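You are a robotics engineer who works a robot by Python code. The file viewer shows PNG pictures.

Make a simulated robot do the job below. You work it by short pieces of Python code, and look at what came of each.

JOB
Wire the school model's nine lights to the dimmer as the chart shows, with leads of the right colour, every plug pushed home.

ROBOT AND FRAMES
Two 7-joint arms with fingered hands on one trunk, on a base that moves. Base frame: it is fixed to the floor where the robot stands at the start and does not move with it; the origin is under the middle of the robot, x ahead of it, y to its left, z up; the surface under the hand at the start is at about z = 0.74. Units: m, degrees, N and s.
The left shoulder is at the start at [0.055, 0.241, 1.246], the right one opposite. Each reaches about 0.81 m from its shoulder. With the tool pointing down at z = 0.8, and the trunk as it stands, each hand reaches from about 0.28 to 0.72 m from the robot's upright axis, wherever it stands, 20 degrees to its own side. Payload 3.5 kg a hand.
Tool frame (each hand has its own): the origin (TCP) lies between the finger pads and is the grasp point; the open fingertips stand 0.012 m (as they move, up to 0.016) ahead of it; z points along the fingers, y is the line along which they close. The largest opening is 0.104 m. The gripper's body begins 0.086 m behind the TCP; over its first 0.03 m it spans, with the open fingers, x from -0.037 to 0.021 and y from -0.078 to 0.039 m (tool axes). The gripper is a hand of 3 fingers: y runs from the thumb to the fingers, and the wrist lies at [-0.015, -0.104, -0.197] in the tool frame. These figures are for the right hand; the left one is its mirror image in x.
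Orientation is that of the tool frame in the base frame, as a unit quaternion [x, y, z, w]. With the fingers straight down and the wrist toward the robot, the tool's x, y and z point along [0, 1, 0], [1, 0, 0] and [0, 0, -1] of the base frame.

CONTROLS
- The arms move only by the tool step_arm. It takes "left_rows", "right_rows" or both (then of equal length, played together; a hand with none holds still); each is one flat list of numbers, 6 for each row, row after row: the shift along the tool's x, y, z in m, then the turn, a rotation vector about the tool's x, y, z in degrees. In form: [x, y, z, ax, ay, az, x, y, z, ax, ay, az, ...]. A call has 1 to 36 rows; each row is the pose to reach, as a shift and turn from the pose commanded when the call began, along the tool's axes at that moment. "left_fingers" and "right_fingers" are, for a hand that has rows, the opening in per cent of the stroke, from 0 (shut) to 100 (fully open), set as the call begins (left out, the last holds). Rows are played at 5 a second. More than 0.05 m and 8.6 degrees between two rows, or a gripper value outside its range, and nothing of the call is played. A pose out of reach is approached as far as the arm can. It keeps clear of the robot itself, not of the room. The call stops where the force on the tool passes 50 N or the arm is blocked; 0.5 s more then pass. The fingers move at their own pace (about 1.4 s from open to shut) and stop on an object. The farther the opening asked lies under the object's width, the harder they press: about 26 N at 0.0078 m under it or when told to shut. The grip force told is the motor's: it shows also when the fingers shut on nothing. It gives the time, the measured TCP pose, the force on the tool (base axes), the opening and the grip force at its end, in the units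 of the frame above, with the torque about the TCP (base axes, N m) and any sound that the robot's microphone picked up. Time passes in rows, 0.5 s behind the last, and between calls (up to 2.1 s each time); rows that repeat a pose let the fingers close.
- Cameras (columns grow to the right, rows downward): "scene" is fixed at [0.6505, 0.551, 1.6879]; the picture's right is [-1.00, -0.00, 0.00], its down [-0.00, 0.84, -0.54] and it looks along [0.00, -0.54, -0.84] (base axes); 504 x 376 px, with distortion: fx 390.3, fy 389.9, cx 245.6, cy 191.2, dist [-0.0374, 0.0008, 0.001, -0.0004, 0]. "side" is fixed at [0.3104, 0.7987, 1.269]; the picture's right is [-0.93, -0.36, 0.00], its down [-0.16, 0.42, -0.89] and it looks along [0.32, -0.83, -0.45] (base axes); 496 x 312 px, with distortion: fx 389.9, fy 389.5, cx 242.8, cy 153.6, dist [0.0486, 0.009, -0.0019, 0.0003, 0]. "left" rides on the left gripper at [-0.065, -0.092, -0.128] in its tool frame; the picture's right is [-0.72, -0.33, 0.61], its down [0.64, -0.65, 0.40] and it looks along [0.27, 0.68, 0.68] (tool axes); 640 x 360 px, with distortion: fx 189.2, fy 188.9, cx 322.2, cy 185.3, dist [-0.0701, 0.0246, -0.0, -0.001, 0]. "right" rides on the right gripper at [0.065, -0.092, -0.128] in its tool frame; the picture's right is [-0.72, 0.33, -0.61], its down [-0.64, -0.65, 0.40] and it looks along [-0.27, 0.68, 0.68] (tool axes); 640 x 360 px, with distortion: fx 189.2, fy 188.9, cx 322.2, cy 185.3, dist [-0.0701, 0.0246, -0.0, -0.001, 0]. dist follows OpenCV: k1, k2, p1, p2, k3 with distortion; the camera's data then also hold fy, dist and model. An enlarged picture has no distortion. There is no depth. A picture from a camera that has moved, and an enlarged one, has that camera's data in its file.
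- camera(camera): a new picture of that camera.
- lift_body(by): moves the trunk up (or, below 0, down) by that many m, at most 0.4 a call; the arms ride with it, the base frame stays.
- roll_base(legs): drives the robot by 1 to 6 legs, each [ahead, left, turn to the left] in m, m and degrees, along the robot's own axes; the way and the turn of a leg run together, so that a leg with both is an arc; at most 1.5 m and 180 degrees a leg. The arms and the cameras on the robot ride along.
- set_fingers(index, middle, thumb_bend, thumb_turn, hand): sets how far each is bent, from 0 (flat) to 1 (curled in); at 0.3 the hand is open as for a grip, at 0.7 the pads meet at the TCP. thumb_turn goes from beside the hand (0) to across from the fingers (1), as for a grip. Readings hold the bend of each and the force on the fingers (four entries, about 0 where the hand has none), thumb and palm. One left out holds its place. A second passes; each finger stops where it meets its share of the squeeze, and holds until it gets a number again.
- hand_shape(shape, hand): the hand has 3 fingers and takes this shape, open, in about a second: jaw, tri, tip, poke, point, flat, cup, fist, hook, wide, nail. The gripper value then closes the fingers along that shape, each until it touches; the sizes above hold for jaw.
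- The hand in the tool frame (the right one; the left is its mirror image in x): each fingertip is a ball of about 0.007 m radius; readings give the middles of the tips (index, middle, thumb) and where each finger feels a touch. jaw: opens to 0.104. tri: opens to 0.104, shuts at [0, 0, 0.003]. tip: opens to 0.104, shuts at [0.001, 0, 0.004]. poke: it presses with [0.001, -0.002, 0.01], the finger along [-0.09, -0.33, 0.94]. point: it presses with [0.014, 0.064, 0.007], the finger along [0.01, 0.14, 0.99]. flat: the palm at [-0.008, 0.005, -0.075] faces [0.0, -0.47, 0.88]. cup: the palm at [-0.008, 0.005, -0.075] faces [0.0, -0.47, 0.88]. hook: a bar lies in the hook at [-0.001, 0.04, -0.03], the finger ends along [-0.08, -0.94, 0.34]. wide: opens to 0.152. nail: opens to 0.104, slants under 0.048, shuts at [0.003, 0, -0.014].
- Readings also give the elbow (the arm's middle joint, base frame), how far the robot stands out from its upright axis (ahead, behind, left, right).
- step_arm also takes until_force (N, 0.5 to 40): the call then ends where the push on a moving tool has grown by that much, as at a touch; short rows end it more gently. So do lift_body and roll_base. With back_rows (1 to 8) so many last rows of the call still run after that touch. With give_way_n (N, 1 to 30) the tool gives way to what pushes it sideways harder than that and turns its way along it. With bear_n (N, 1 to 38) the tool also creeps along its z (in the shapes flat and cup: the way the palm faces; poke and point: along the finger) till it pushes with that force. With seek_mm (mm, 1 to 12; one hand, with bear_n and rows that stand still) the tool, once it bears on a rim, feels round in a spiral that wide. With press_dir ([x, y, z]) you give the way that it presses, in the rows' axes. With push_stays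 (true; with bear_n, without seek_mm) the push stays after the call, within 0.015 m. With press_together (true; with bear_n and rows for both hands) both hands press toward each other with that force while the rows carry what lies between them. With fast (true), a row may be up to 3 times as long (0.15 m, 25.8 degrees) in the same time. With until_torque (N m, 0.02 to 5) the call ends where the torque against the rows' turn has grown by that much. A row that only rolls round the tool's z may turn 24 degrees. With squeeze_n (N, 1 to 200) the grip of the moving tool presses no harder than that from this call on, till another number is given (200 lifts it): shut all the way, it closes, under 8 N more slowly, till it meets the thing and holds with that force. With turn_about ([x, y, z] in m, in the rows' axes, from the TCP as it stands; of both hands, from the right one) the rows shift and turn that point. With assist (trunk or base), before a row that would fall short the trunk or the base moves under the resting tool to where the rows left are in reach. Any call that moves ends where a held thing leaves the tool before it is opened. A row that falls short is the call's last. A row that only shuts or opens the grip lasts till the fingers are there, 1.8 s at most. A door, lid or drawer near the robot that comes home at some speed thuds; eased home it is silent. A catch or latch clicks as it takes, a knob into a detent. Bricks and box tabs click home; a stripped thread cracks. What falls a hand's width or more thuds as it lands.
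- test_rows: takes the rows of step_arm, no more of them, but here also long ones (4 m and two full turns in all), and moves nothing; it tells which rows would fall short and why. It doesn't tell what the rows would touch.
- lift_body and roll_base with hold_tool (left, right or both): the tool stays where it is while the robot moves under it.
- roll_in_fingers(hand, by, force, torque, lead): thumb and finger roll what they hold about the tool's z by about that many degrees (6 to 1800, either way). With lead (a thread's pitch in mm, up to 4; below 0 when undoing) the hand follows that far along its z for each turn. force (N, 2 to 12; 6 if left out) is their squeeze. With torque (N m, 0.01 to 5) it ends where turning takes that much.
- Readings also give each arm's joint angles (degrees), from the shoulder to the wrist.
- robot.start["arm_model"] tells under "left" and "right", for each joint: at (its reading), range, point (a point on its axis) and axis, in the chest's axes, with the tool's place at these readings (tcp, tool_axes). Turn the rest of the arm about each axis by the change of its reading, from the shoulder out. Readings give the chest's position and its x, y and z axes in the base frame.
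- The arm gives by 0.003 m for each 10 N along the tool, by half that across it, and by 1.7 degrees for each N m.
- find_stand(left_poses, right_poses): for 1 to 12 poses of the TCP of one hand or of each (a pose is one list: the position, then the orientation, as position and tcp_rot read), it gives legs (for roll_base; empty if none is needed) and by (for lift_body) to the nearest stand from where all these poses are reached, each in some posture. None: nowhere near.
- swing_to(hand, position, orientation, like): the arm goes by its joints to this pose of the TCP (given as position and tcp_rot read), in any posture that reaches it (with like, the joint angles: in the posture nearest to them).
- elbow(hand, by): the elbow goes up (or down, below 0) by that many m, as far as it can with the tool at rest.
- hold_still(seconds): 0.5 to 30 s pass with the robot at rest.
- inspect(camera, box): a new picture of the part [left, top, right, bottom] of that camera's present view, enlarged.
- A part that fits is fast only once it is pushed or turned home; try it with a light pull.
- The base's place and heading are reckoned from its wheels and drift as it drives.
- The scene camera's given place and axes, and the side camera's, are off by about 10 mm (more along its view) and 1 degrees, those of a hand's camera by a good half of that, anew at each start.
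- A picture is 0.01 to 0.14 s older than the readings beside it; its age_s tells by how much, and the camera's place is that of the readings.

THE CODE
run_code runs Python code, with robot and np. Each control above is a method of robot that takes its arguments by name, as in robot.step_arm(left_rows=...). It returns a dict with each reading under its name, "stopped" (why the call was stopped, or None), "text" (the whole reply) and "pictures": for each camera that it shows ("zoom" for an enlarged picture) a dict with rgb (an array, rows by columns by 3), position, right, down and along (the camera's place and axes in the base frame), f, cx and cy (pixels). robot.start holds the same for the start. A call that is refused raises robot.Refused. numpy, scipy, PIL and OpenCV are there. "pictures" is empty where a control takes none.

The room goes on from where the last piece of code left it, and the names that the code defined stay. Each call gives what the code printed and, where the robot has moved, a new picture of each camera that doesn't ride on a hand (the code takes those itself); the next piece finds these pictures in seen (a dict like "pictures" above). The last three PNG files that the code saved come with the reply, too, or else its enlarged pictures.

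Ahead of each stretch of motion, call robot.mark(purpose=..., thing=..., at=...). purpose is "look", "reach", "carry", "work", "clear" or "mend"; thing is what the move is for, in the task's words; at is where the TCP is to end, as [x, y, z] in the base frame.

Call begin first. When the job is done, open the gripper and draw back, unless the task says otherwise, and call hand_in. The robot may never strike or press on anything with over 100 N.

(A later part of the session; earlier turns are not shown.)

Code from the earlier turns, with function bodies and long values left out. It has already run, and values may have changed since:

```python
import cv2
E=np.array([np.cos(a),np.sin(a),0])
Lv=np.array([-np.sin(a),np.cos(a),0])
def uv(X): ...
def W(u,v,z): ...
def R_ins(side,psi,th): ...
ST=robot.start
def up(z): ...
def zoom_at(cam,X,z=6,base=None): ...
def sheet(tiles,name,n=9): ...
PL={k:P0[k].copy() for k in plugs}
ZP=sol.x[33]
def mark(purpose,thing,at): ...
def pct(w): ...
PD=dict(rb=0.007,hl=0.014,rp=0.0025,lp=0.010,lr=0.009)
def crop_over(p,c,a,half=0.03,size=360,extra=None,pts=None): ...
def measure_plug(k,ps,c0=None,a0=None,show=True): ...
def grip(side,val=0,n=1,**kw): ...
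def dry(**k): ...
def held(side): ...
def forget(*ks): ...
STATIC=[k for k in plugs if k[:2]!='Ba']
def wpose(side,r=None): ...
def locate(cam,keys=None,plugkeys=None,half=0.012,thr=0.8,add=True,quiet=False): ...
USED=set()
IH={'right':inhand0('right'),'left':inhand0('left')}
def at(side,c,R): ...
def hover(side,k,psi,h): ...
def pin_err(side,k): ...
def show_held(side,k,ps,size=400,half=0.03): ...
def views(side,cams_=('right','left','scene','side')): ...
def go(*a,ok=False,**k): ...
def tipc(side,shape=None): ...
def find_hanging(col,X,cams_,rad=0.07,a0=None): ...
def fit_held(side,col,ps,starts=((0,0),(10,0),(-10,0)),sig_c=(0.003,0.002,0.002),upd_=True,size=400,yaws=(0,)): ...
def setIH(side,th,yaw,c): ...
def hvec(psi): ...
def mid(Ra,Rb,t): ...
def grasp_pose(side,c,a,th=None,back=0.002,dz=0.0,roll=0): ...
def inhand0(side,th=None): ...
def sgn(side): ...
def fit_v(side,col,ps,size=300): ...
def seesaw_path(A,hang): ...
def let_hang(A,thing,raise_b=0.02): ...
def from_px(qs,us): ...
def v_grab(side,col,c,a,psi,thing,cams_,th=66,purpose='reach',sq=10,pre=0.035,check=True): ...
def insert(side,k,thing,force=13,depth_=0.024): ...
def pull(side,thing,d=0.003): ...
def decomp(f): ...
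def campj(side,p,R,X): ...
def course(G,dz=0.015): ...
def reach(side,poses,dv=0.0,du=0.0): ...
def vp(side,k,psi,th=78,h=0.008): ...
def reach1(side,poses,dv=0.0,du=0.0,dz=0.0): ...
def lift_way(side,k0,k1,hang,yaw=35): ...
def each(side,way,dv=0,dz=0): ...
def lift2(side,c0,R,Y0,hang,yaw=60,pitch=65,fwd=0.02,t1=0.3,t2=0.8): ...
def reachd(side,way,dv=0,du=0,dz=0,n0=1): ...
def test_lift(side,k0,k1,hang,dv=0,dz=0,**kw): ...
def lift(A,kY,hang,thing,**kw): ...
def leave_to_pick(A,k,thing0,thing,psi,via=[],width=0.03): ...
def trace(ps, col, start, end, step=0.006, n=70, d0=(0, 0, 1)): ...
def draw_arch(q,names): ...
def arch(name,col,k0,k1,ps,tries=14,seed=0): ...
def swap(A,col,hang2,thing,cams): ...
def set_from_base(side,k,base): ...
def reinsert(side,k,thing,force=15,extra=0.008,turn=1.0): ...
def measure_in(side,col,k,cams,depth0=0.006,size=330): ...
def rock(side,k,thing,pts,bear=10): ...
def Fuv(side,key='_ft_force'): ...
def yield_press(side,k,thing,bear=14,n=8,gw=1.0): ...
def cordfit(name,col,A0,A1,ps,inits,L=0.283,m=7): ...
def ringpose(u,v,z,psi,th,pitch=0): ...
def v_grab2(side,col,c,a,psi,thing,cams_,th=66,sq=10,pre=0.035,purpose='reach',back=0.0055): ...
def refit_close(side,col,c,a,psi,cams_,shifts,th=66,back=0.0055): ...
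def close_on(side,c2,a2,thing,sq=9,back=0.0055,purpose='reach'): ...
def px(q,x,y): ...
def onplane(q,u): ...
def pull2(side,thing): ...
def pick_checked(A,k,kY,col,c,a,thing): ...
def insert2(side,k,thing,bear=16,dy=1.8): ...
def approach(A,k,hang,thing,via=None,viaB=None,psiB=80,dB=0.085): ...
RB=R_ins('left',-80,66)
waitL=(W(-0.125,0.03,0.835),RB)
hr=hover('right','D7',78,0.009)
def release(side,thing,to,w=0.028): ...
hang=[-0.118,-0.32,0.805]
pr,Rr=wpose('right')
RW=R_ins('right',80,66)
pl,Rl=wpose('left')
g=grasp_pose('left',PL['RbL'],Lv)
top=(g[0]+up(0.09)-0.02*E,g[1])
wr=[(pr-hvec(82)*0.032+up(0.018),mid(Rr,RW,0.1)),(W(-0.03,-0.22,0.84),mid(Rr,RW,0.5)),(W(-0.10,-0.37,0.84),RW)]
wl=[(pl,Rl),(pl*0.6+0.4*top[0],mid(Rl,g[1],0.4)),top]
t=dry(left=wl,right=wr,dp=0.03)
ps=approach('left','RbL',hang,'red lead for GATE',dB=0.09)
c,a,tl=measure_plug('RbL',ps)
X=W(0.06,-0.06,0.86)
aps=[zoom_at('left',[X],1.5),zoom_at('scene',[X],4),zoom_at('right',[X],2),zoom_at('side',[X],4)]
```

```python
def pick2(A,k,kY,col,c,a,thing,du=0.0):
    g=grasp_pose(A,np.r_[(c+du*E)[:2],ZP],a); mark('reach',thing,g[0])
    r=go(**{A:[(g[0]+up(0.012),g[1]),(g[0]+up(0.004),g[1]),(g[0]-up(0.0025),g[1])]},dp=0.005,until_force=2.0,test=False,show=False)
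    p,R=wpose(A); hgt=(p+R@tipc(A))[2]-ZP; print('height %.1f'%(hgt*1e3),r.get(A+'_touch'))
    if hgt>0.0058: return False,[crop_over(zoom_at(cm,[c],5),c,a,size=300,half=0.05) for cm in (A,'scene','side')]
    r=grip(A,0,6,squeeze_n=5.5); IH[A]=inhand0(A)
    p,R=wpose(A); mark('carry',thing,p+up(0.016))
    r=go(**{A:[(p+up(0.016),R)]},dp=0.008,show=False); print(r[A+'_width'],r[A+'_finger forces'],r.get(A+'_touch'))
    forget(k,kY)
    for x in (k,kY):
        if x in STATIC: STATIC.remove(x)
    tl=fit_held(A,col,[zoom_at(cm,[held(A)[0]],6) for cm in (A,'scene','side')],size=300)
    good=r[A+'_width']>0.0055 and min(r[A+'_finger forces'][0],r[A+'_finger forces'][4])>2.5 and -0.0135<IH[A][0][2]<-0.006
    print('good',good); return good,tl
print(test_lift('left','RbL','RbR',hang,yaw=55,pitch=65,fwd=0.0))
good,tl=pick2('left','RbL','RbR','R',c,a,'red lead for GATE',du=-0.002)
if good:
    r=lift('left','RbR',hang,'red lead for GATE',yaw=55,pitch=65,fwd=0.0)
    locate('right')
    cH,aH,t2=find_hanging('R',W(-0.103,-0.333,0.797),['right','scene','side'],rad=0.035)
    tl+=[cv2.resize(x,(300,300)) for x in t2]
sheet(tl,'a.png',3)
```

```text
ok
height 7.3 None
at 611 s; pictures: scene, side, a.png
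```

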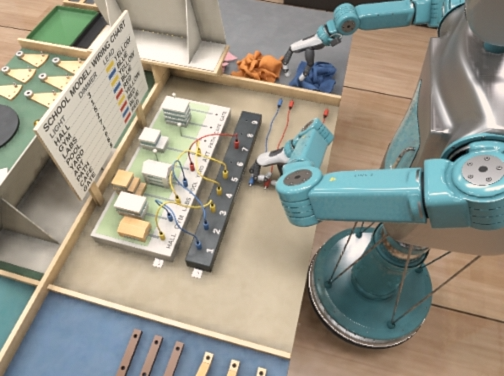

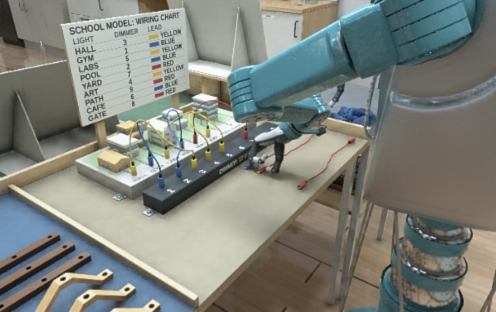

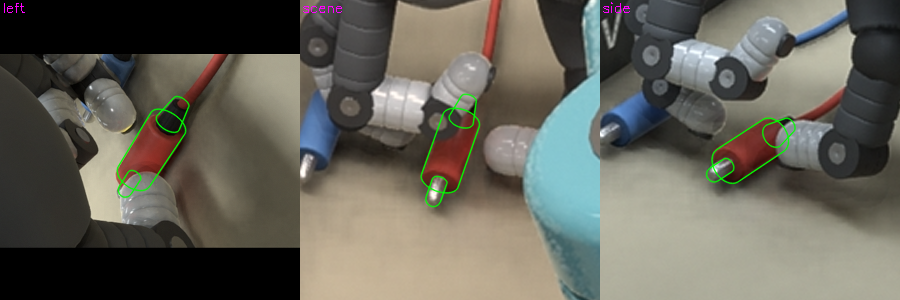

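```python
def pick3(A,k,kY,col,c,a,thing,du=0.0):
    g=grasp_pose(A,np.r_[(c+du*E)[:2],ZP],a); mark('reach',thing,g[0])
    r=go(**{A:[(g[0]+up(0.004),g[1]),(g[0]-up(0.0025),g[1])]},dp=0.003,until_force=2.5,test=False,show=False)
    p,R=wpose(A); hgt=(p+R@tipc(A))[2]-ZP; print('height %.1f'%(hgt*1e3),r.get(A+'_touch'))
    if hgt>0.0058: return False,[crop_over(zoom_at(cm,[c],5),c,a,size=300,half=0.05) for cm in (A,'scene','side')]
    r=grip(A,0,6,squeeze_n=5.5); IH[A]=inhand0(A)
    p,R=wpose(A); mark('carry',thing,p+up(0.016))
    r=go(**{A:[(p+up(0.016),R)]},dp=0.008,show=False); print(r[A+'_width'],r[A+'_finger forces'],r.get(A+'_touch'))
    forget(k,kY)
    for x in (k,kY):
        if x in STATIC: STATIC.remove(x)
    tl=fit_held(A,col,[zoom_at(cm,[held(A)[0]],6) for cm in (A,'scene','side')],size=300)
    good=r[A+'_width']>0.0055 and min(r[A+'_finger forces'][0],r[A+'_finger forces'][4])>2.5 and -0.0135<IH[A][0][2]<-0.006
    print('good',good); return good,tl
good,tl=pick3('left','RbL','RbR','R',c,a,'red lead for GATE',du=-0.004)
if good:
    r=lift('left','RbR',hang,'red lead for GATE',yaw=55,pitch=65,fwd=0.0)
    locate('right')
    cH,aH,t2=find_hanging('R',W(-0.103,-0.333,0.797),['right','scene','side'],rad=0.035)
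    tl+=[cv2.resize(x,(300,300)) for x in t2]
sheet(tl,'a.png',3)
```

```text
height 1.2 [[-0.0061, 0.0153, -0.0071], None, None]
t=614.5
 left pinch uvz=[-0.1177 -0.0361  0.7478] F=[0.1 0.  0.9] w=0.0083 g=2.7
 right pinch uvz=[-0.1115 -0.409   0.8282] F=[-0.1 -0.1  0. ] w=0.0314 g=0.1
  >> left_touch: [[-0.0041, 0.0049, -0.0115], -, [-0.0039, -0.008, -0.0136]]
0.0084 [2.5, 0.1, 0.0, 0.1, 2.4, 0.0] [[-0.0041, 0.0047, -0.0126], None, [-0.0038, -0.0067, -0.0132]]
left in hand c [ -1.9  -0.3 -10.8] theta,yaw [23.1  3.5] pinch from front 15.4 [60, 51, 60] 0.75 [0.18 0.16 0.16 1.09 1.1 ] | tilt u,v [ 6.1 83.8]
good False
at 615 s; pictures: scene, side, a.png
```

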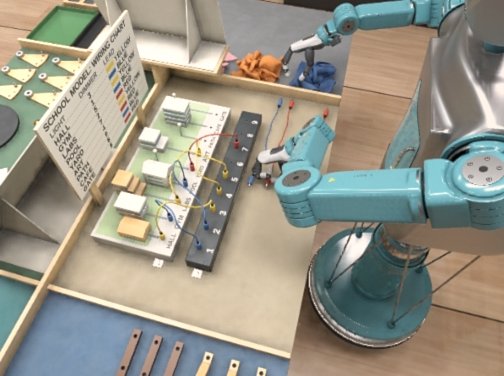

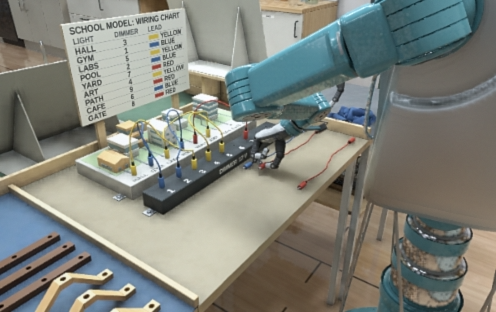

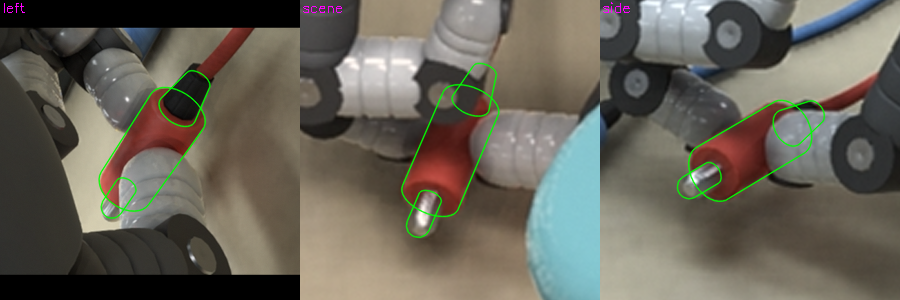

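```python
r=lift('left','RbR',hang,'red lead for GATE',yaw=55,pitch=65,fwd=0.0)
locate('right')
cH,aH,tl=find_hanging('R',W(-0.103,-0.333,0.797),['right','scene','side'],rad=0.035)
sheet(tl,'a.png',3)
```

```text
23 rows: every row is in reach
t=620.5
 left pinch uvz=[-0.0705 -0.2823  1.0998] F=[ 0.5  0.3 -0.9] w=0.0068 g=5.5
 right pinch uvz=[-0.1115 -0.409   0.8282] F=[-0.2 -0.1 -0.4] w=0.0314 g=0.0
  >> left_touch: [[0.0005, 0.0041, -0.0091], -, [-0.0011, -0.0079, -0.0103]]
right located by D9 D8 M8 D6 M7 | res 0.32 tcp shift [-0.7  0.2  0.3] turn [0.   0.05 0.02]
plug at [-0.0968 -0.3382  0.7974] axis [ 0.04  0.03 -1.  ] [75, 86, 101] 0.69 [0.07 0.07 0.15 0.46 0.5 ]
at 624 s; pictures: scene, side, a.png
```

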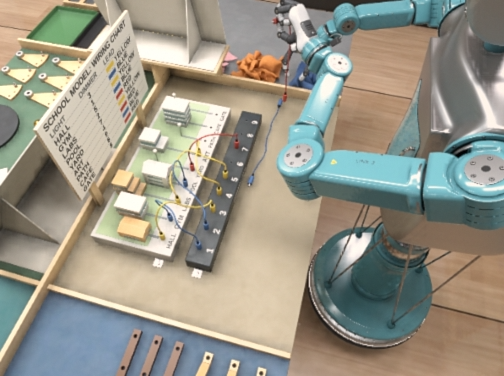

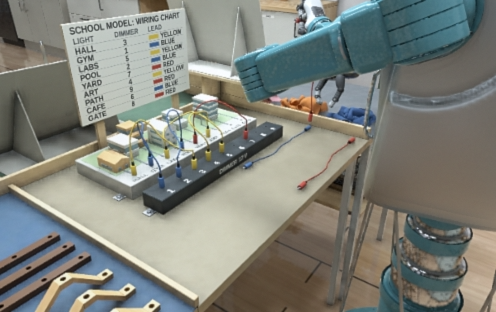

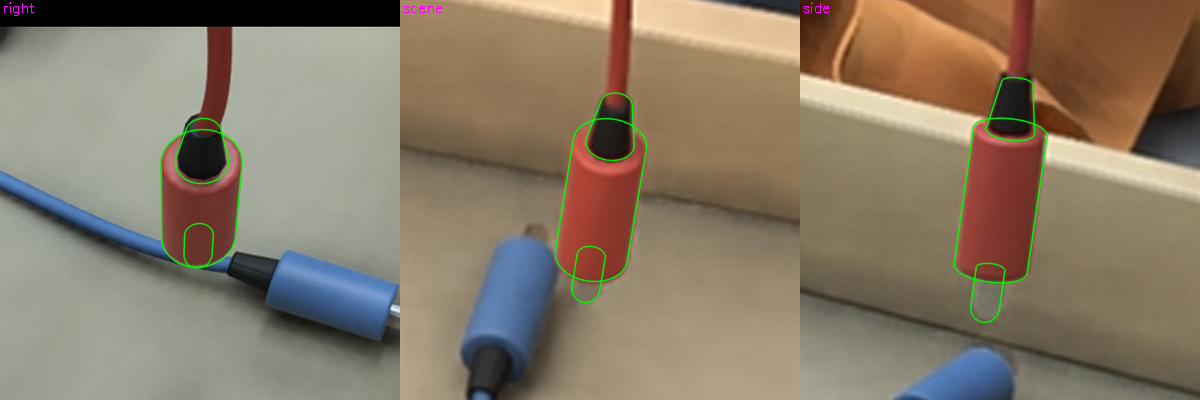

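```python
ok,c2,a2,tl=v_grab2('right','R',cH,aH,80,'red lead for GATE, hanging plug',['right','scene','side'],back=0.003,pre=0.025)
if ok:
    ps=[zoom_at(cm,[held('right')[0]],6) for cm in ('right','scene','side')]
    tl=fit_v('right','R',ps)
    tl+=swap('left','R',[-0.11,-0.195,0.80],'red lead for GATE',None)[:3]
sheet(tl,'a.png',3)
```

```text
in tool [-1.8 -0.1  5.8] [65.5  0.5] [63, 88, 95] 0.64 off [-0.5 -0.5 -0.1]
[[0.0082, 0.0089, 0.0038], [-0.0097, 0.0058, 0.0036], [0.0002, -0.0128, 0.0033]] [3.1, 3.9, 0.0, 0.0, 6.6, 0.0] 0.0052
right in hand [-0.2 -0.8  7.4] [73.3 -6.7] [37, 70, 88] 0.85 [0.12 0.12 0.14 0.79 0.51]
  d 0.238  d 0.216  d 0.211  d 0.254
18 rows: every row is in reach
t=632.3
 left pinch uvz=[-0.1112 -0.1821  0.8238] F=[-0.2 -0.1  0.5] w=0.0069 g=5.2
 right pinch uvz=[-0.0593 -0.2456  1.063 ] F=[-0.5 -0.2 -1. ] w=0.0036 g=7.0
  >> left_touch: [[-0.0009, 0.0045, -0.0087], -, [-0.0016, -0.0073, -0.0098]]
  >> right_touch: [[0.0063, 0.0054, 0.0032], [-0.005, 0.0038, 0.0075], [0.0001, -0.0072, 0.0044]]
at 633 s; pictures: scene, side, a.png
```

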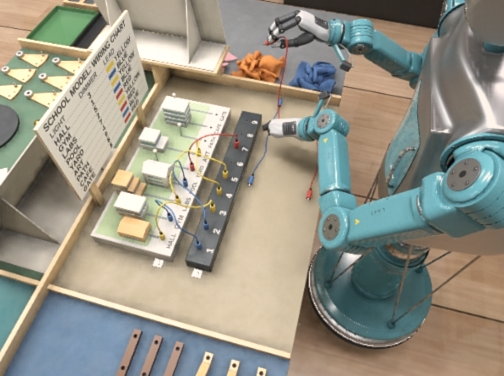

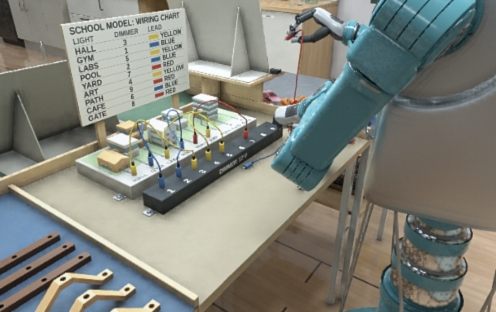

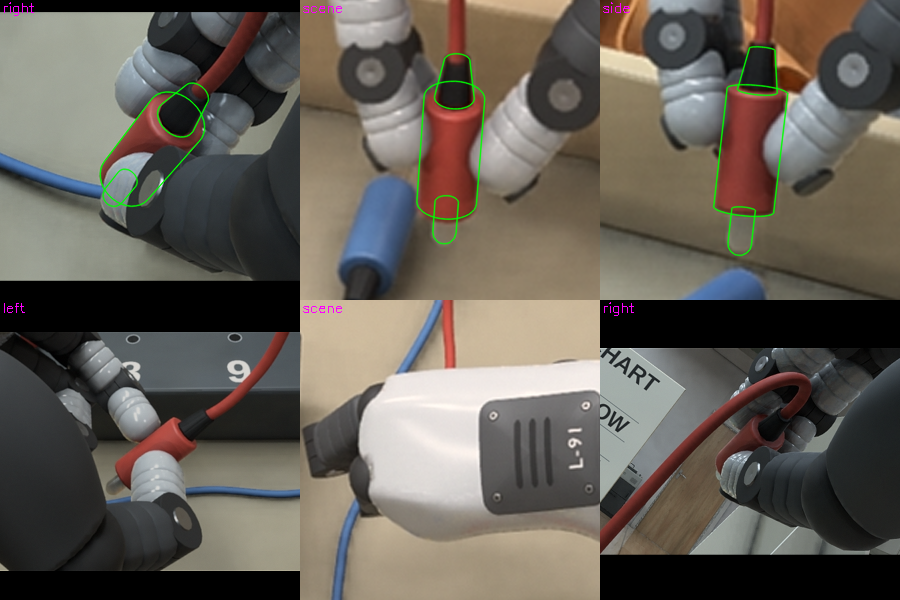

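```python
r=let_hang('left','red lead for GATE, second plug')
locate('left')
cH,aH,tl=find_hanging('R',W(-0.108,-0.222,0.822),['left','scene'],rad=0.035)
sheet(tl,'a.png',2)
```

```text
t=635.6
 left pinch uvz=[-0.1245 -0.1427  0.8074] F=[-0.2  1.   0.1] w=0.0922 g=0.0
 right pinch uvz=[-0.0596 -0.2461  1.0832] F=[ 0.5 -0.2  0.9] w=0.0047 g=7.2
  >> right_touch: [[0.0063, 0.005, 0.0025], [-0.0053, 0.0017, 0.0052], [0.0006, -0.0069, 0.003]]
left located by D8 D9 M8 M9 M7 | res 0.24 tcp shift [ 1.4 -0.5 -0.1] turn [-0.01  0.05 -0.06]
plug at [-0.1116 -0.2288  0.8171] axis [ 0.09 -0.01 -1.  ] [83, 88] 0.51 [0.1  0.09 0.19 0.47 0.66]
at 637 s; pictures: scene, side, a.png
```

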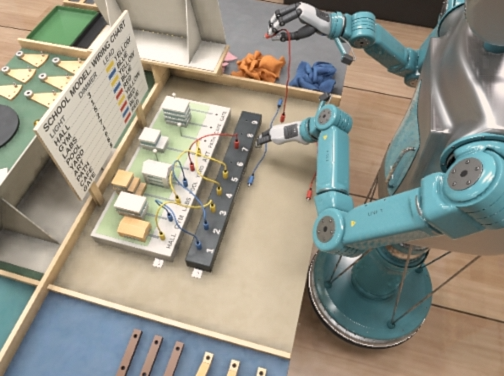

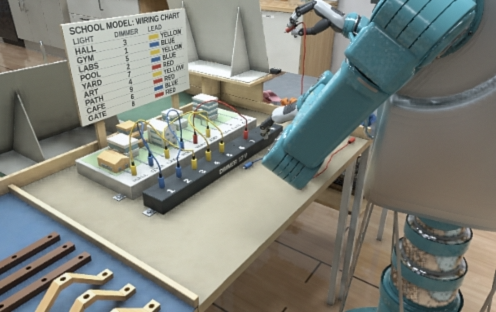

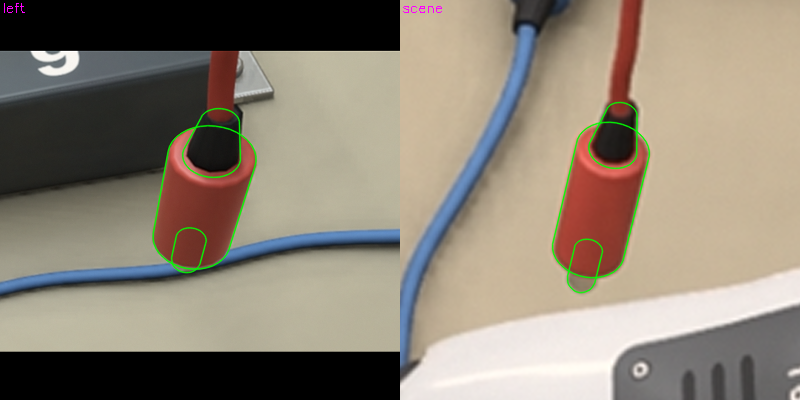

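```python
c_old=cH
cH,aH,tl=find_hanging('R',cH,['left','scene'],rad=0.03); print('moved',np.linalg.norm(cH-c_old))
ok,c2,a2,tl=v_grab2('left','R',cH,aH,-80,'red lead for GATE, second plug',['left','scene'],back=0.0028)
if ok:
    pl,Rl=wpose('left'); pr,Rr=wpose('right')
    setIH('right',78,-6,[-0.3,0.0,7.2])
    hr=hover('right','M9',92,0.009); LW=R_ins('left',-90,68)
    wr=[at('right',W(0.03,-0.25,1.02),mid(Rr,hr[1],0.4)),at('right',W(0.088,-0.24,0.92),mid(Rr,hr[1],0.9)),(hr[0]+up(0.04)-0.005*Lv,hr[1]),hr]
    wl=[at('left',W(-0.10,-0.15,0.865),mid(Rl,LW,0.4)),at('left',W(-0.08,-0.105,0.89),LW),at('left',W(-0.072,-0.10,0.885),LW),at('left',W(-0.07,-0.10,0.88),LW)]
    t=dry(left=wl,right=wr,dp=0.022,da=6); print(t)
    if 'every row' in t:
        mark('carry','red lead to GATE socket',hr[0])
        go(left=wl,right=wr,dp=0.022,da=6)
        locate('left'); locate('right')
        P=views('right')
        tl=fit_held('right','R',[P['left'],P['right'],P['scene'],P['side']],starts=((0,0),(5,0),(-5,0)),yaws=(0,-5),sig_c=(0.002,0.001,0.001))
        pin_err('right','M9')
        tl=show_held('right','M9',[P['left'],P['right'],P['scene'],P['side']],size=330,half=0.035)
sheet(tl,'a.png',4)
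```

```text
plug at [-0.1116 -0.2288  0.8171] axis [ 0.09 -0.01 -1.  ] [82, 88] 0.50 [0.1  0.09 0.19 0.5  0.49]
moved 6.892454005405546e-06
in tool [2.  1.5 7.5] [64.2 -0.2] [54, 54] 0.51 off [-0.   1.4  1.5]
[[-0.0093, 0.005, 0.0037], [0.0088, 0.0114, 0.0051], [-0.0016, -0.0076, 0.0023]] [2.8, 7.8, 0.0, 0.1, 8.9, 0.1] 0.0034
16 rows: every row is in reach
t=645.7
 left pinch uvz=[-0.0718 -0.0999  0.8826] F=[ 0.3 -0.4 -0.2] w=0.0012 g=9.5
 right pinch uvz=[ 0.0961 -0.2251  0.8146] F=[-0.8  0.4 -0.2] w=0.0048 g=6.6
  >> left_touch: [[-0.0055, 0.0055, 0.0012], [0.0066, 0.0081, 0.005], [-0.0012, -0.0018, 0.0025]]
  >> right_touch: [[0.0056, 0.0054, 0.0032], [-0.004, 0.003, 0.0053], [0.0009, -0.0057, 0.0027]]
left located by D8 D9 M7 M8 M9 | res 0.33 tcp shift [ 0.7  0.6 -0.2] turn [-0.03  0.05  0.07]
right located by D8 D9 M8 M7 | res 0.16 tcp shift [1.2 0.2 0.2] turn [ 0.01 -0.01  0.01]
right in hand c [0.8 0.5 8.3] theta,yaw [83.8 -1.7] pinch from front 17.6 [56, 50, 71, 0] 0.59 [0.2  0.14 0.08 0.69 0.6 ] | tilt u,v [4.1 5.9]
right M9 pin tip - socket (u,v,z) mm [2.9 3.1 8.2] tilt [4.1 5.9]
at 646 s; pictures: scene, side, a.png
```

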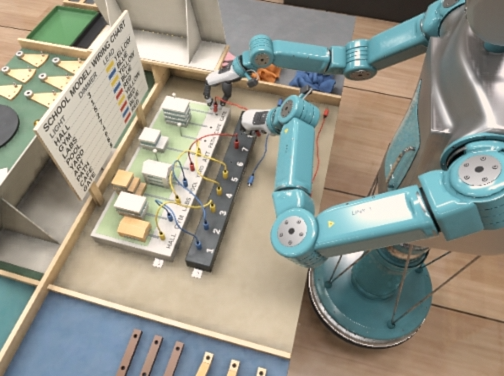

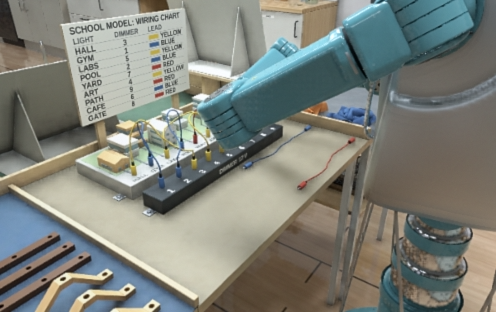

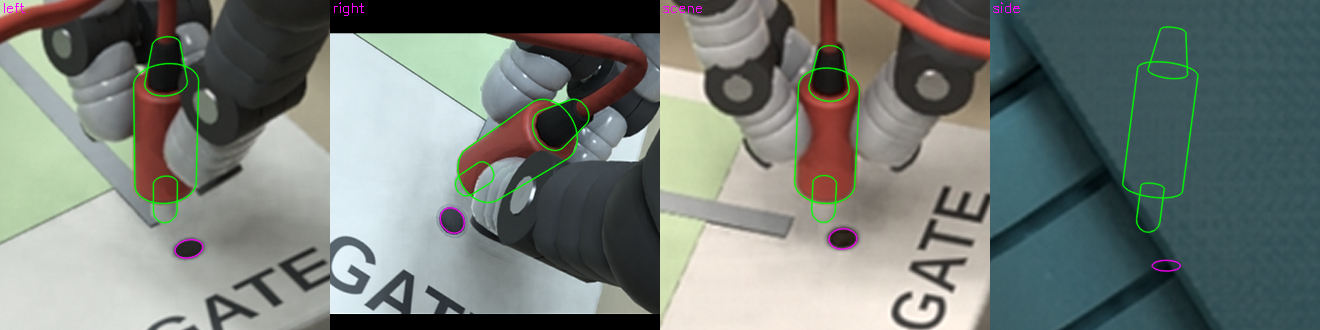

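```python
import inspect as _i
thing='red lead into GATE socket'
ok=insert2('right','M9',thing)
print(ok)
c,a,tl=measure_in('right','R','M9',('right','scene','side'),0.010)
sheet(tl,'a.png',3)
```

```text
M9 depth by reading 5.6 mm F [ 0.3 -0.5 -2.2] [7.4, 4.8, 0.0, 0.0, 8.5, 0.0] [] stopped in row 8 (right hand): the force on the tool changed
M9 sank 7.7 F [-1.3 -2.3 13.4] [8.2, 8.1, 0.1, 0.0, 11.8, 0.1] ['heard: snap'] None
pull [ 1.9 -2.1 -1.3] []
pull [ 2.4 -1.7 -3.8] []
True
M9 centre [ 0.   0.2 12.3] axis [ 0.027 -0.03  -0.999] [51, 69, 0] 0.66 [0.16 0.13 0.3  0.68 0.61]
right M9 pin tip - socket (u,v,z) mm [  0.1  -0.2 -10.6] tilt [ 0.7 -1.3]
[1.4 1.1 6.9] [82.4 -0.9]
tips [array([ 8.9,  6.8, 16.7]), array([ 5.4, -9.3, 13.8]), array([-12.3,  -1.6,  17.1])]
at 652 s; pictures: scene, side, a.png
```

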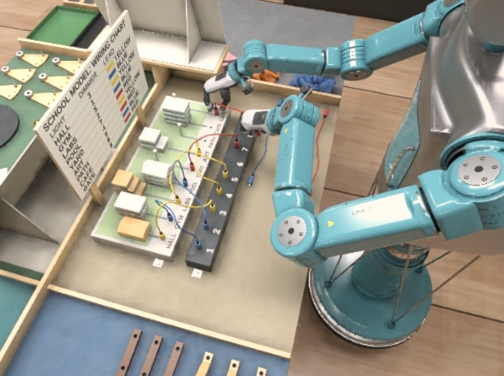

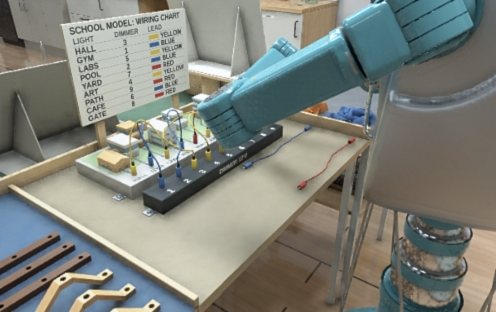

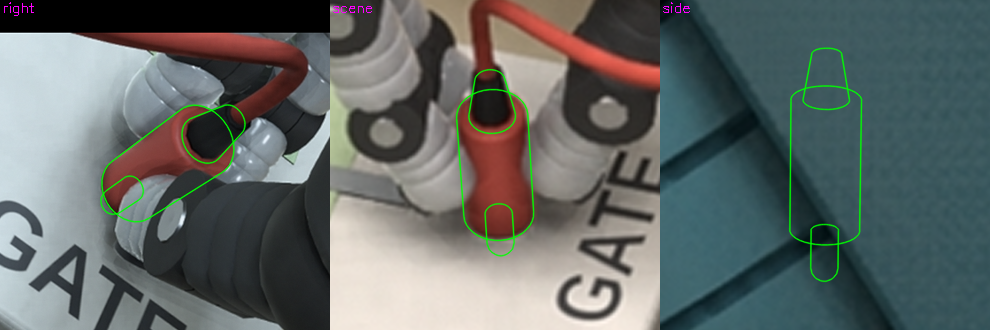

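```python
USED.add('M9')
print({k:np.round(uv(v),3) for k,v in PL.items()})
p,R=wpose('right'); print(np.round(uv(p),3), np.round(uv(wpose('left')[0]),3), IH['left'])
z=zoom_at('scene',[W(0.03,-0.17,0.83)],3); 
from PIL import Image
Image.fromarray(z['rgb']).save('a.png')
z2=robot.camera(camera='left'); Image.fromarray(z2['pictures']['left']['rgb']).save('b.png')
wR=[(p-hvec(92)*0.03+up(0.012),R),(W(0.03,-0.31,0.855),mid(R,R_ins('right',80,66),0.5)),(W(-0.07,-0.33,0.85),R_ins('right',80,66))]
print(dry(right=wR,dp=0.025,da=6))
```

```text
{'YaL': array([-0.075,  0.365,  0.747]), 'YaR': array([-0.074,  0.035,  0.747]), 'BaL': array([-0.238,  0.306,  0.747]), 'BaR': array([-0.218,  0.134,  0.747]), 'YbL': array([-0.099,  0.171,  0.747]), 'YbR': array([-0.099, -0.16 ,  0.747]), 'YcL': array([-0.161,  0.161,  0.747]), 'YcR': array([-0.168, -0.17 ,  0.747]), 'RaL': array([-0.136,  0.061,  0.747]), 'RaR': array([-0.138, -0.269,  0.747]), 'RbL': array([-0.117, -0.035,  0.747]), 'RbR': array([-0.117, -0.366,  0.747]), 'BbL': array([-0.071, -0.032,  0.747]), 'BbR': array([-0.079, -0.362,  0.747]), 'BcL': array([-0.195,  0.015,  0.747]), 'BcR': array([-0.199, -0.316,  0.747]), 'RcL': array([-0.238, -0.027,  0.747]), 'RcR': array([-0.238, -0.358,  0.747])}
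[ 0.096 -0.226  0.798] [-0.071 -0.098  0.886] (array([0.001 , 0.0012, 0.0064]), array([ 0.2068, -0.1045,  0.9728]))
10 rows: every row is in reach
at 652 s; pictures: scene, side, a.png, b.png
```

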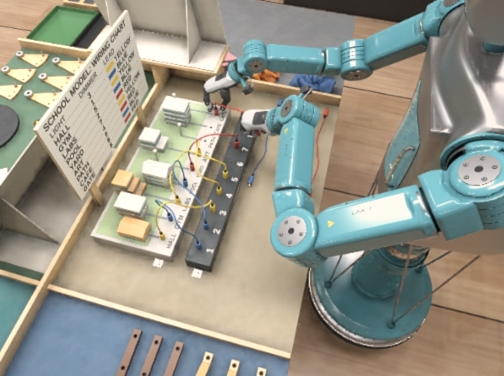

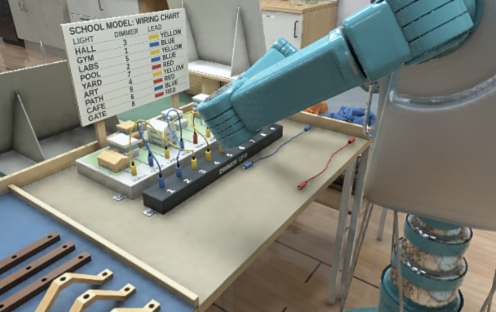

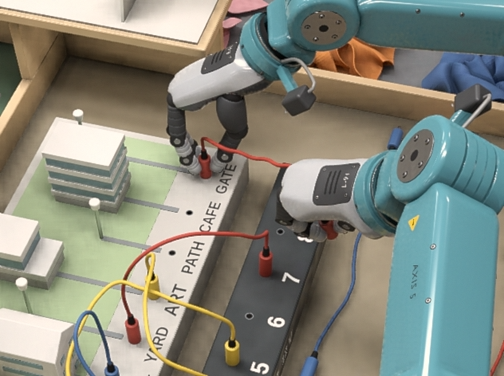

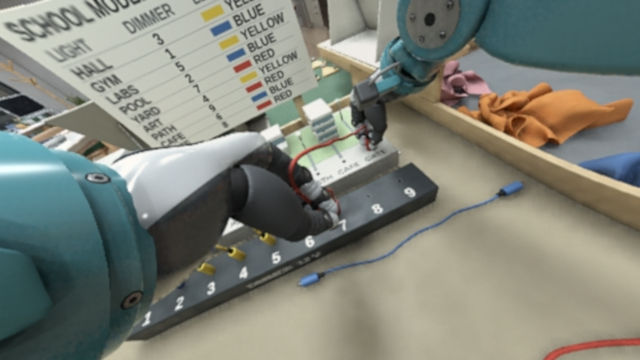

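```python
release('right','red lead in GATE socket',wR[-1][0])
p,R=wpose('right')
wR=[(p-hvec(92)*0.03+up(0.010),R),(W(0.03,-0.32,0.855),mid(R,R_ins('right',80,66),0.5)),(W(-0.07,-0.34,0.85),R_ins('right',80,66))]
go(right=wR,dp=0.025,da=6)
setIH('left',82,-7,[0.3,3,6.5])
hv=hover('left','D8',-85,0.009)
wL=[at('left',W(-0.02,-0.165,0.865),mid(wpose('left')[1],hv[1],0.7)),hv]
print(dry(left=wL,dp=0.022,da=6))
mark('carry','red lead to dimmer socket 8',hv[0])
go(left=wL,dp=0.018,da=6)
locate('left'); locate('right')
P=views('left')
tl=fit_held('left','R',[P['left'],P['right'],P['scene']],starts=((0,0),(5,0),(-5,0)),yaws=(0,-5),sig_c=(0.002,0.001,0.001))
pin_err('left','D8')
sheet(show_held('left','D8',[P[c] for c in ('left','right','scene','side')]),'a.png',4)
```

```text
t=655.9
 left pinch uvz=[-0.0711 -0.0994  0.8824] F=[-0.7  0.1  0.3] w=0.0000 g=9.8
 right pinch uvz=[-0.0708 -0.339   0.8478] F=[-1.1 -0.7 -0.5] w=0.0272 g=0.2
  >> left_touch: [[-0.0045, 0.0051, 0.0058], [0.0056, 0.0084, 0.0051], [-0.0012, -0.001, 0.0033]]
7 rows: every row is in reach
t=658.0
 left pinch uvz=[-0.0038 -0.1676  0.8143] F=[-0.4  0.4  0. ] w=0.0000 g=9.7
 right pinch uvz=[-0.0708 -0.339   0.8478] F=[-0.2 -0.3  0.2] w=0.0272 g=0.1
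  >> left_touch: [[-0.0057, 0.0059, 0.0054], [0.0061, 0.0083, 0.0051], [-0.0008, -0.0016, 0.0029]]
left located by D8 D6 M8 | res 0.57 tcp shift [-0.2 -0.2  0.4] turn [-0.09  0.05  0.1 ]
right located by D9 D8 M8 D6 | res 0.32 tcp shift [0.5 0.7 0.7] turn [-0.02  0.    0.01]
left in hand c [0.9 4.7 5.9] theta,yaw [81.6 -4.1] pinch from front 15.1 [0, 21, 31] 0.51 [0.17 0.24 0.2  1.45 1.32] | tilt u,v [2.7 0.5]
left D8 pin tip - socket (u,v,z) mm [ 1.9  1.2 10.4] tilt [2.7 0.5]
at 658 s; pictures: scene, side, a.png
```

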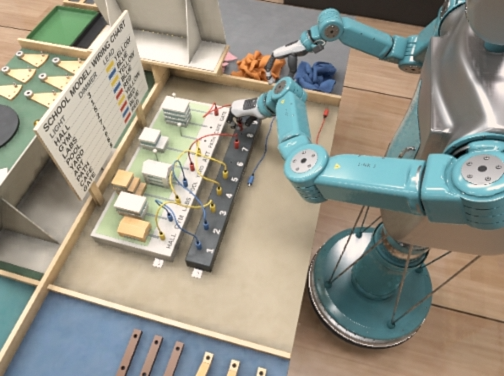

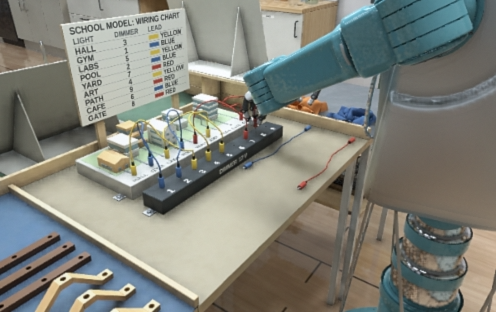

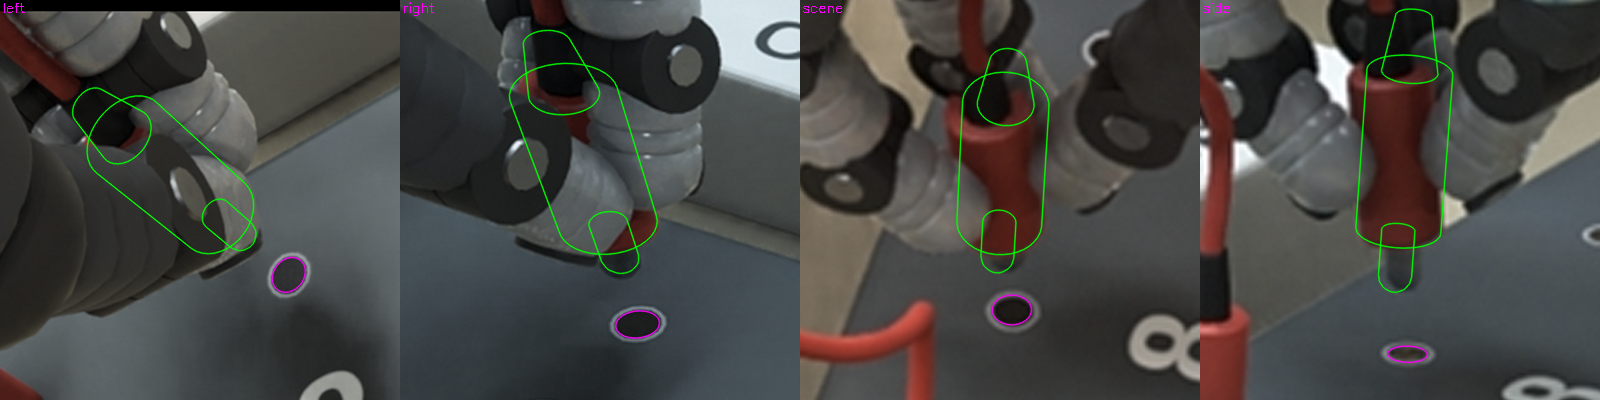

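```python
setIH('left',82,-11,[0.5,3,6.2])
tl=fit_held('left','R',[P['right'],P['scene'],P['side']],starts=((0,0),(4,0),(-4,0)),yaws=(0,-4,3),sig_c=(0.002,0.002,0.001))
pin_err('left','D8')
sheet(show_held('left','D8',[P[c] for c in ('left','right','scene','side')]),'a.png',4)
```

```text
left in hand c [1.1 5.9 6.4] theta,yaw [ 82.9 -10.7] pinch from front 14.8 [23, 57, 72] 0.82 [0.12 0.09 0.11 0.56 0.68] | tilt u,v [-3.8 -1.4]
left D8 pin tip - socket (u,v,z) mm [ 0.6  0.8 10.1] tilt [-3.8 -1.4]
at 658 s; pictures: a.png
```

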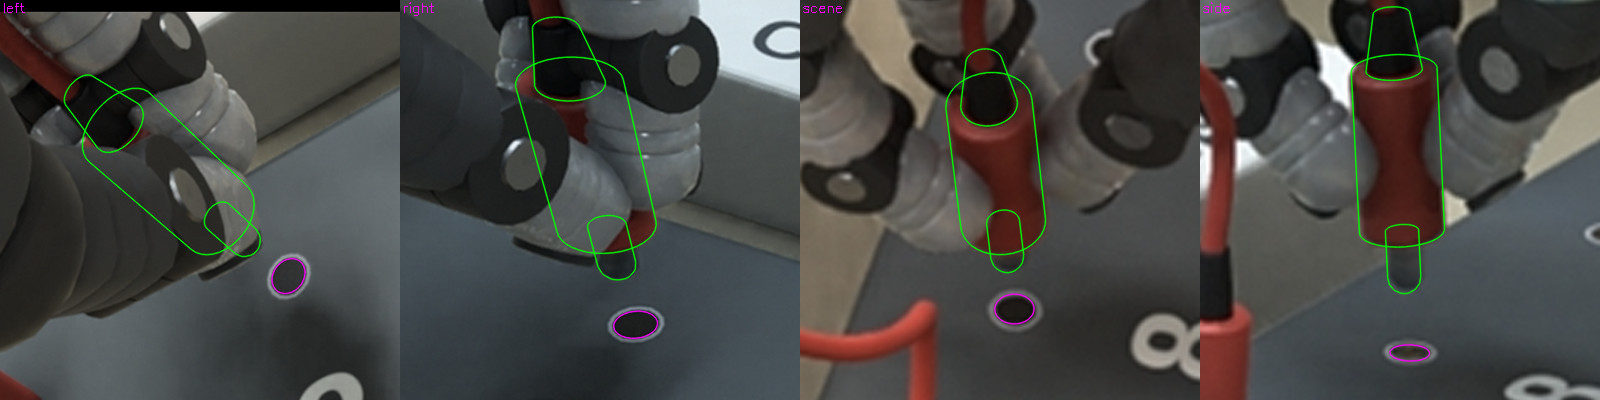

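```python
old=IH['left']
tl=fit_held('left','R',[P['right'],P['scene'],P['side']],starts=((0,0),(5,0),(-5,0),(9,0),(-9,0)),yaws=(0,),sig_c=(0.002,0.001,0.001))
pin_err('left','D8')
sheet(show_held('left','D8',[P[c] for c in ('left','right','scene','side')]),'a.png',4)
```

```text
left in hand c [1.1 5.9 6.4] theta,yaw [ 82.9 -10.7] pinch from front 14.8 [23, 58, 72] 0.82 [0.12 0.09 0.11 0.56 0.68] | tilt u,v [-3.8 -1.4]
left D8 pin tip - socket (u,v,z) mm [ 0.6  0.8 10.1] tilt [-3.8 -1.4]
at 658 s; pictures: a.png
```

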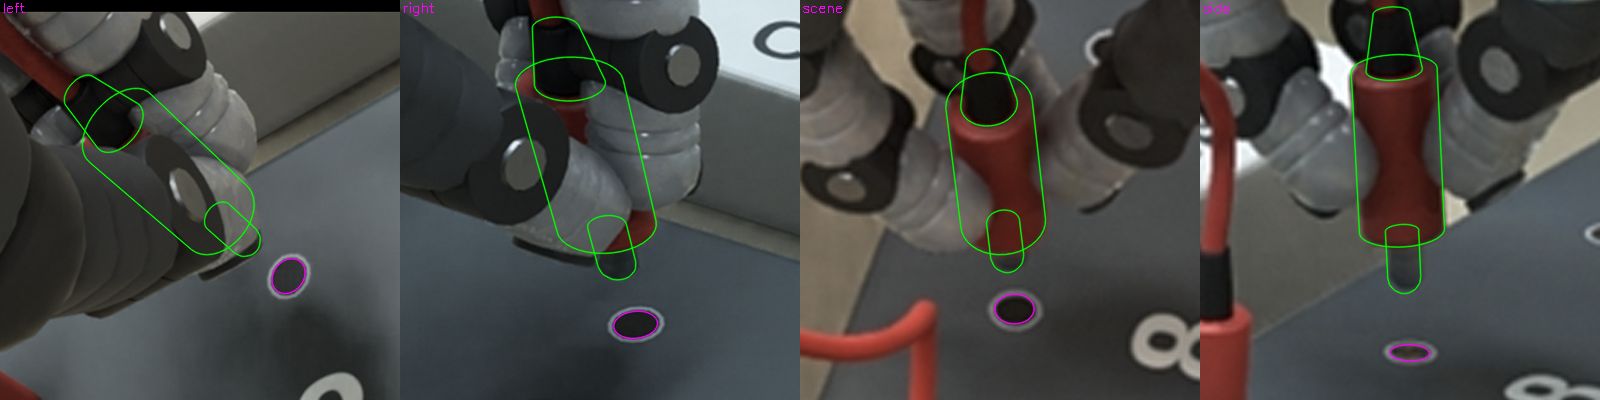

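```python
c0,a0=IH['left']; tip=c0+a0*(PD['hl']+PD['lp']); tiles=[]
for th in (86.5,90):
    setIH('left',th,-10.7,[0,0,0]); a1=IH['left'][1]; IH['left']=(tip-a1*(PD['hl']+PD['lp']),a1)
    pin_err('left','D8')
    tiles+=show_held('left','D8',[P[c] for c in ('left','right','scene','side')])
IH['left']=(c0,a0)
sheet(tiles,'a.png',4)
```

```text
left D8 pin tip - socket (u,v,z) mm [ 0.6  0.8 10.1] tilt [-3.5 -4.9]
left D8 pin tip - socket (u,v,z) mm [ 0.6  0.8 10.1] tilt [-3.2 -8.3]
at 658 s; pictures: a.png
```

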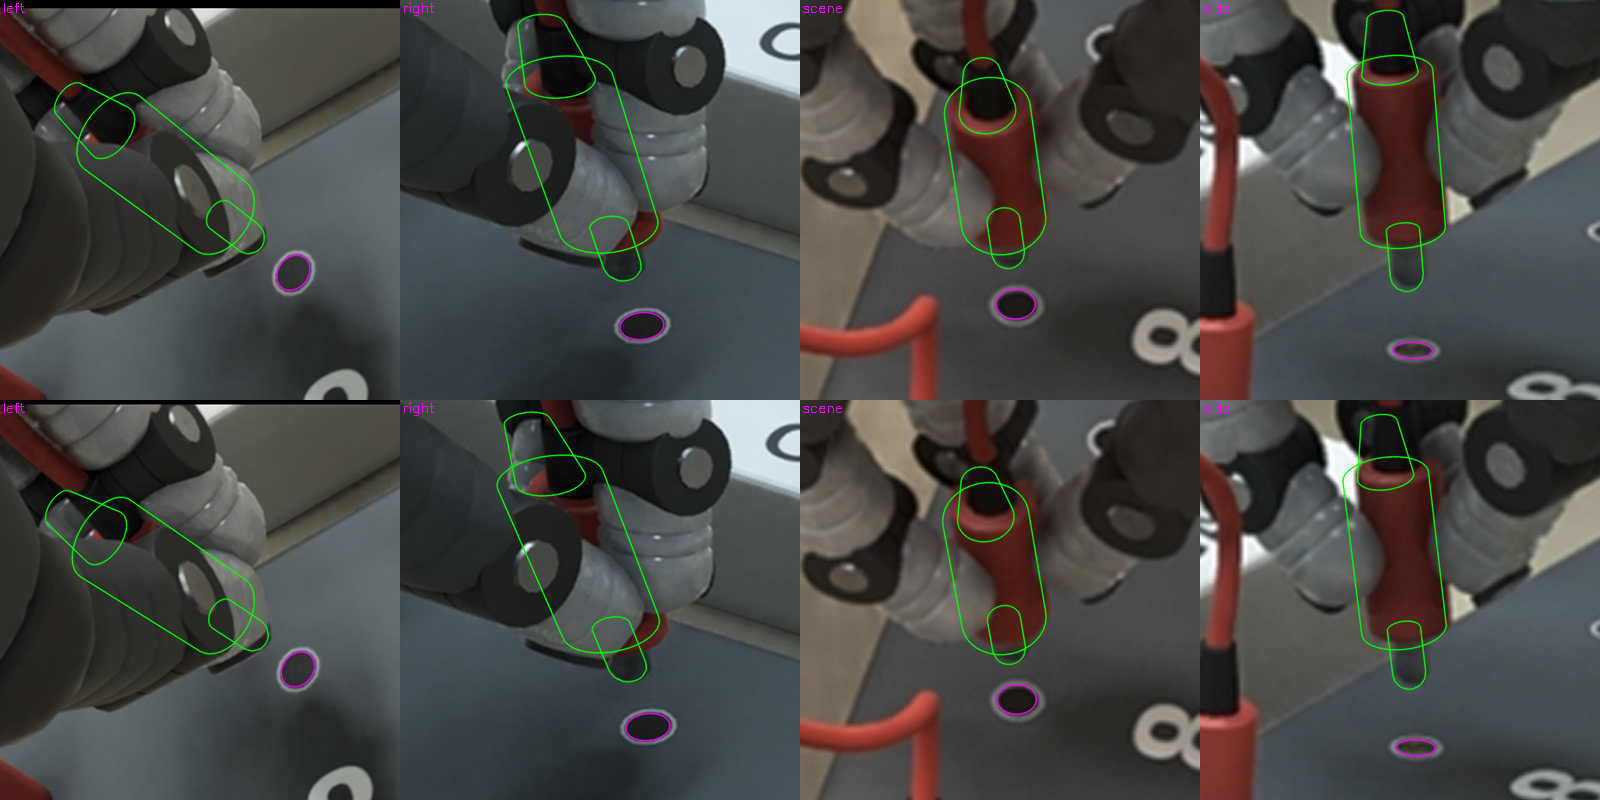

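```python
thing='red lead into dimmer socket 8'
ok=insert2('left','D8',thing)
print(ok)
c,a,tl=measure_in('left','R','D8',('right','scene','side'),0.010)
sheet(tl,'a.png',3)
```

```text
D8 depth by reading 4.3 mm F [ 0.5  0.4 -3. ] [5.2, 10.6, 0.1, 0.0, 8.6, 0.0] [] stopped in row 7 (left hand): the force on the tool changed 
D8 sank 7.9 F [-0.7  3.4 15.6] [4.8, 14.1, 0.0, 0.0, 11.7, 0.0] ['heard: snap'] None
pull [ 2.1  1.1 -4.5] []
True
D8 centre [ 0.   0.2 12.5] axis [ 0.017  0.003 -1.   ] [20, 60, 72] 0.83 [0.11 0.12 0.15 0.67 0.79]
left D8 pin tip - socket (u,v,z) mm [  0.1  -0.  -10.4] tilt [ 0.4 -0.3]
[1.2 6.6 5.6] [ 83.5 -10.4]
tips [array([-2.1, -8.8, 14.3]), array([ 3.1,  9.1, 12.5]), array([-12.8,  -4.7,  14.1])]
at 663 s; pictures: scene, side, a.png
```

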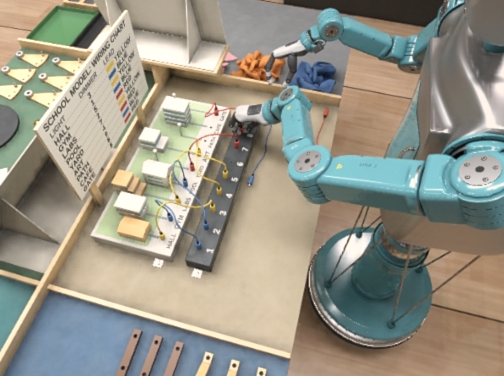

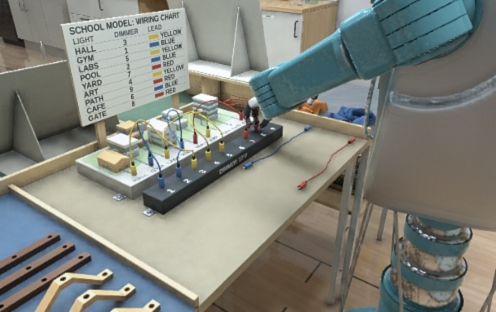

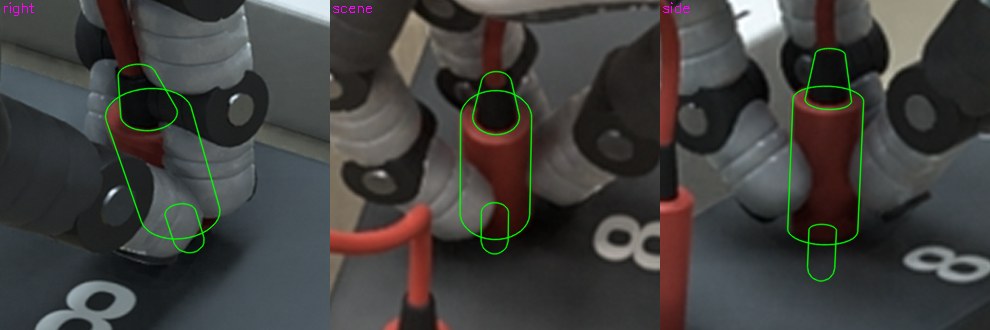

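```python
USED.add('D8')
X=W(0.03,-0.18,0.84)
zs={cm:zoom_at(cm,[X],m) for cm,m in (('scene',5),('side',5),('right',2.5),('left',2))}
from PIL import Image
ims=[cv2.resize(zs[c]['rgb'],(800,int(800*zs[c]['rgb'].shape[0]/zs[c]['rgb'].shape[1]))) for c in zs]
h=max(i.shape[0] for i in ims); ims=[np.pad(i,((0,h-i.shape[0]),(0,0),(0,0))) for i in ims]
Image.fromarray(np.vstack([np.hstack(ims[:2]),np.hstack(ims[2:])])).save('a.png')
```

```text
at 663 s; pictures: a.png
```

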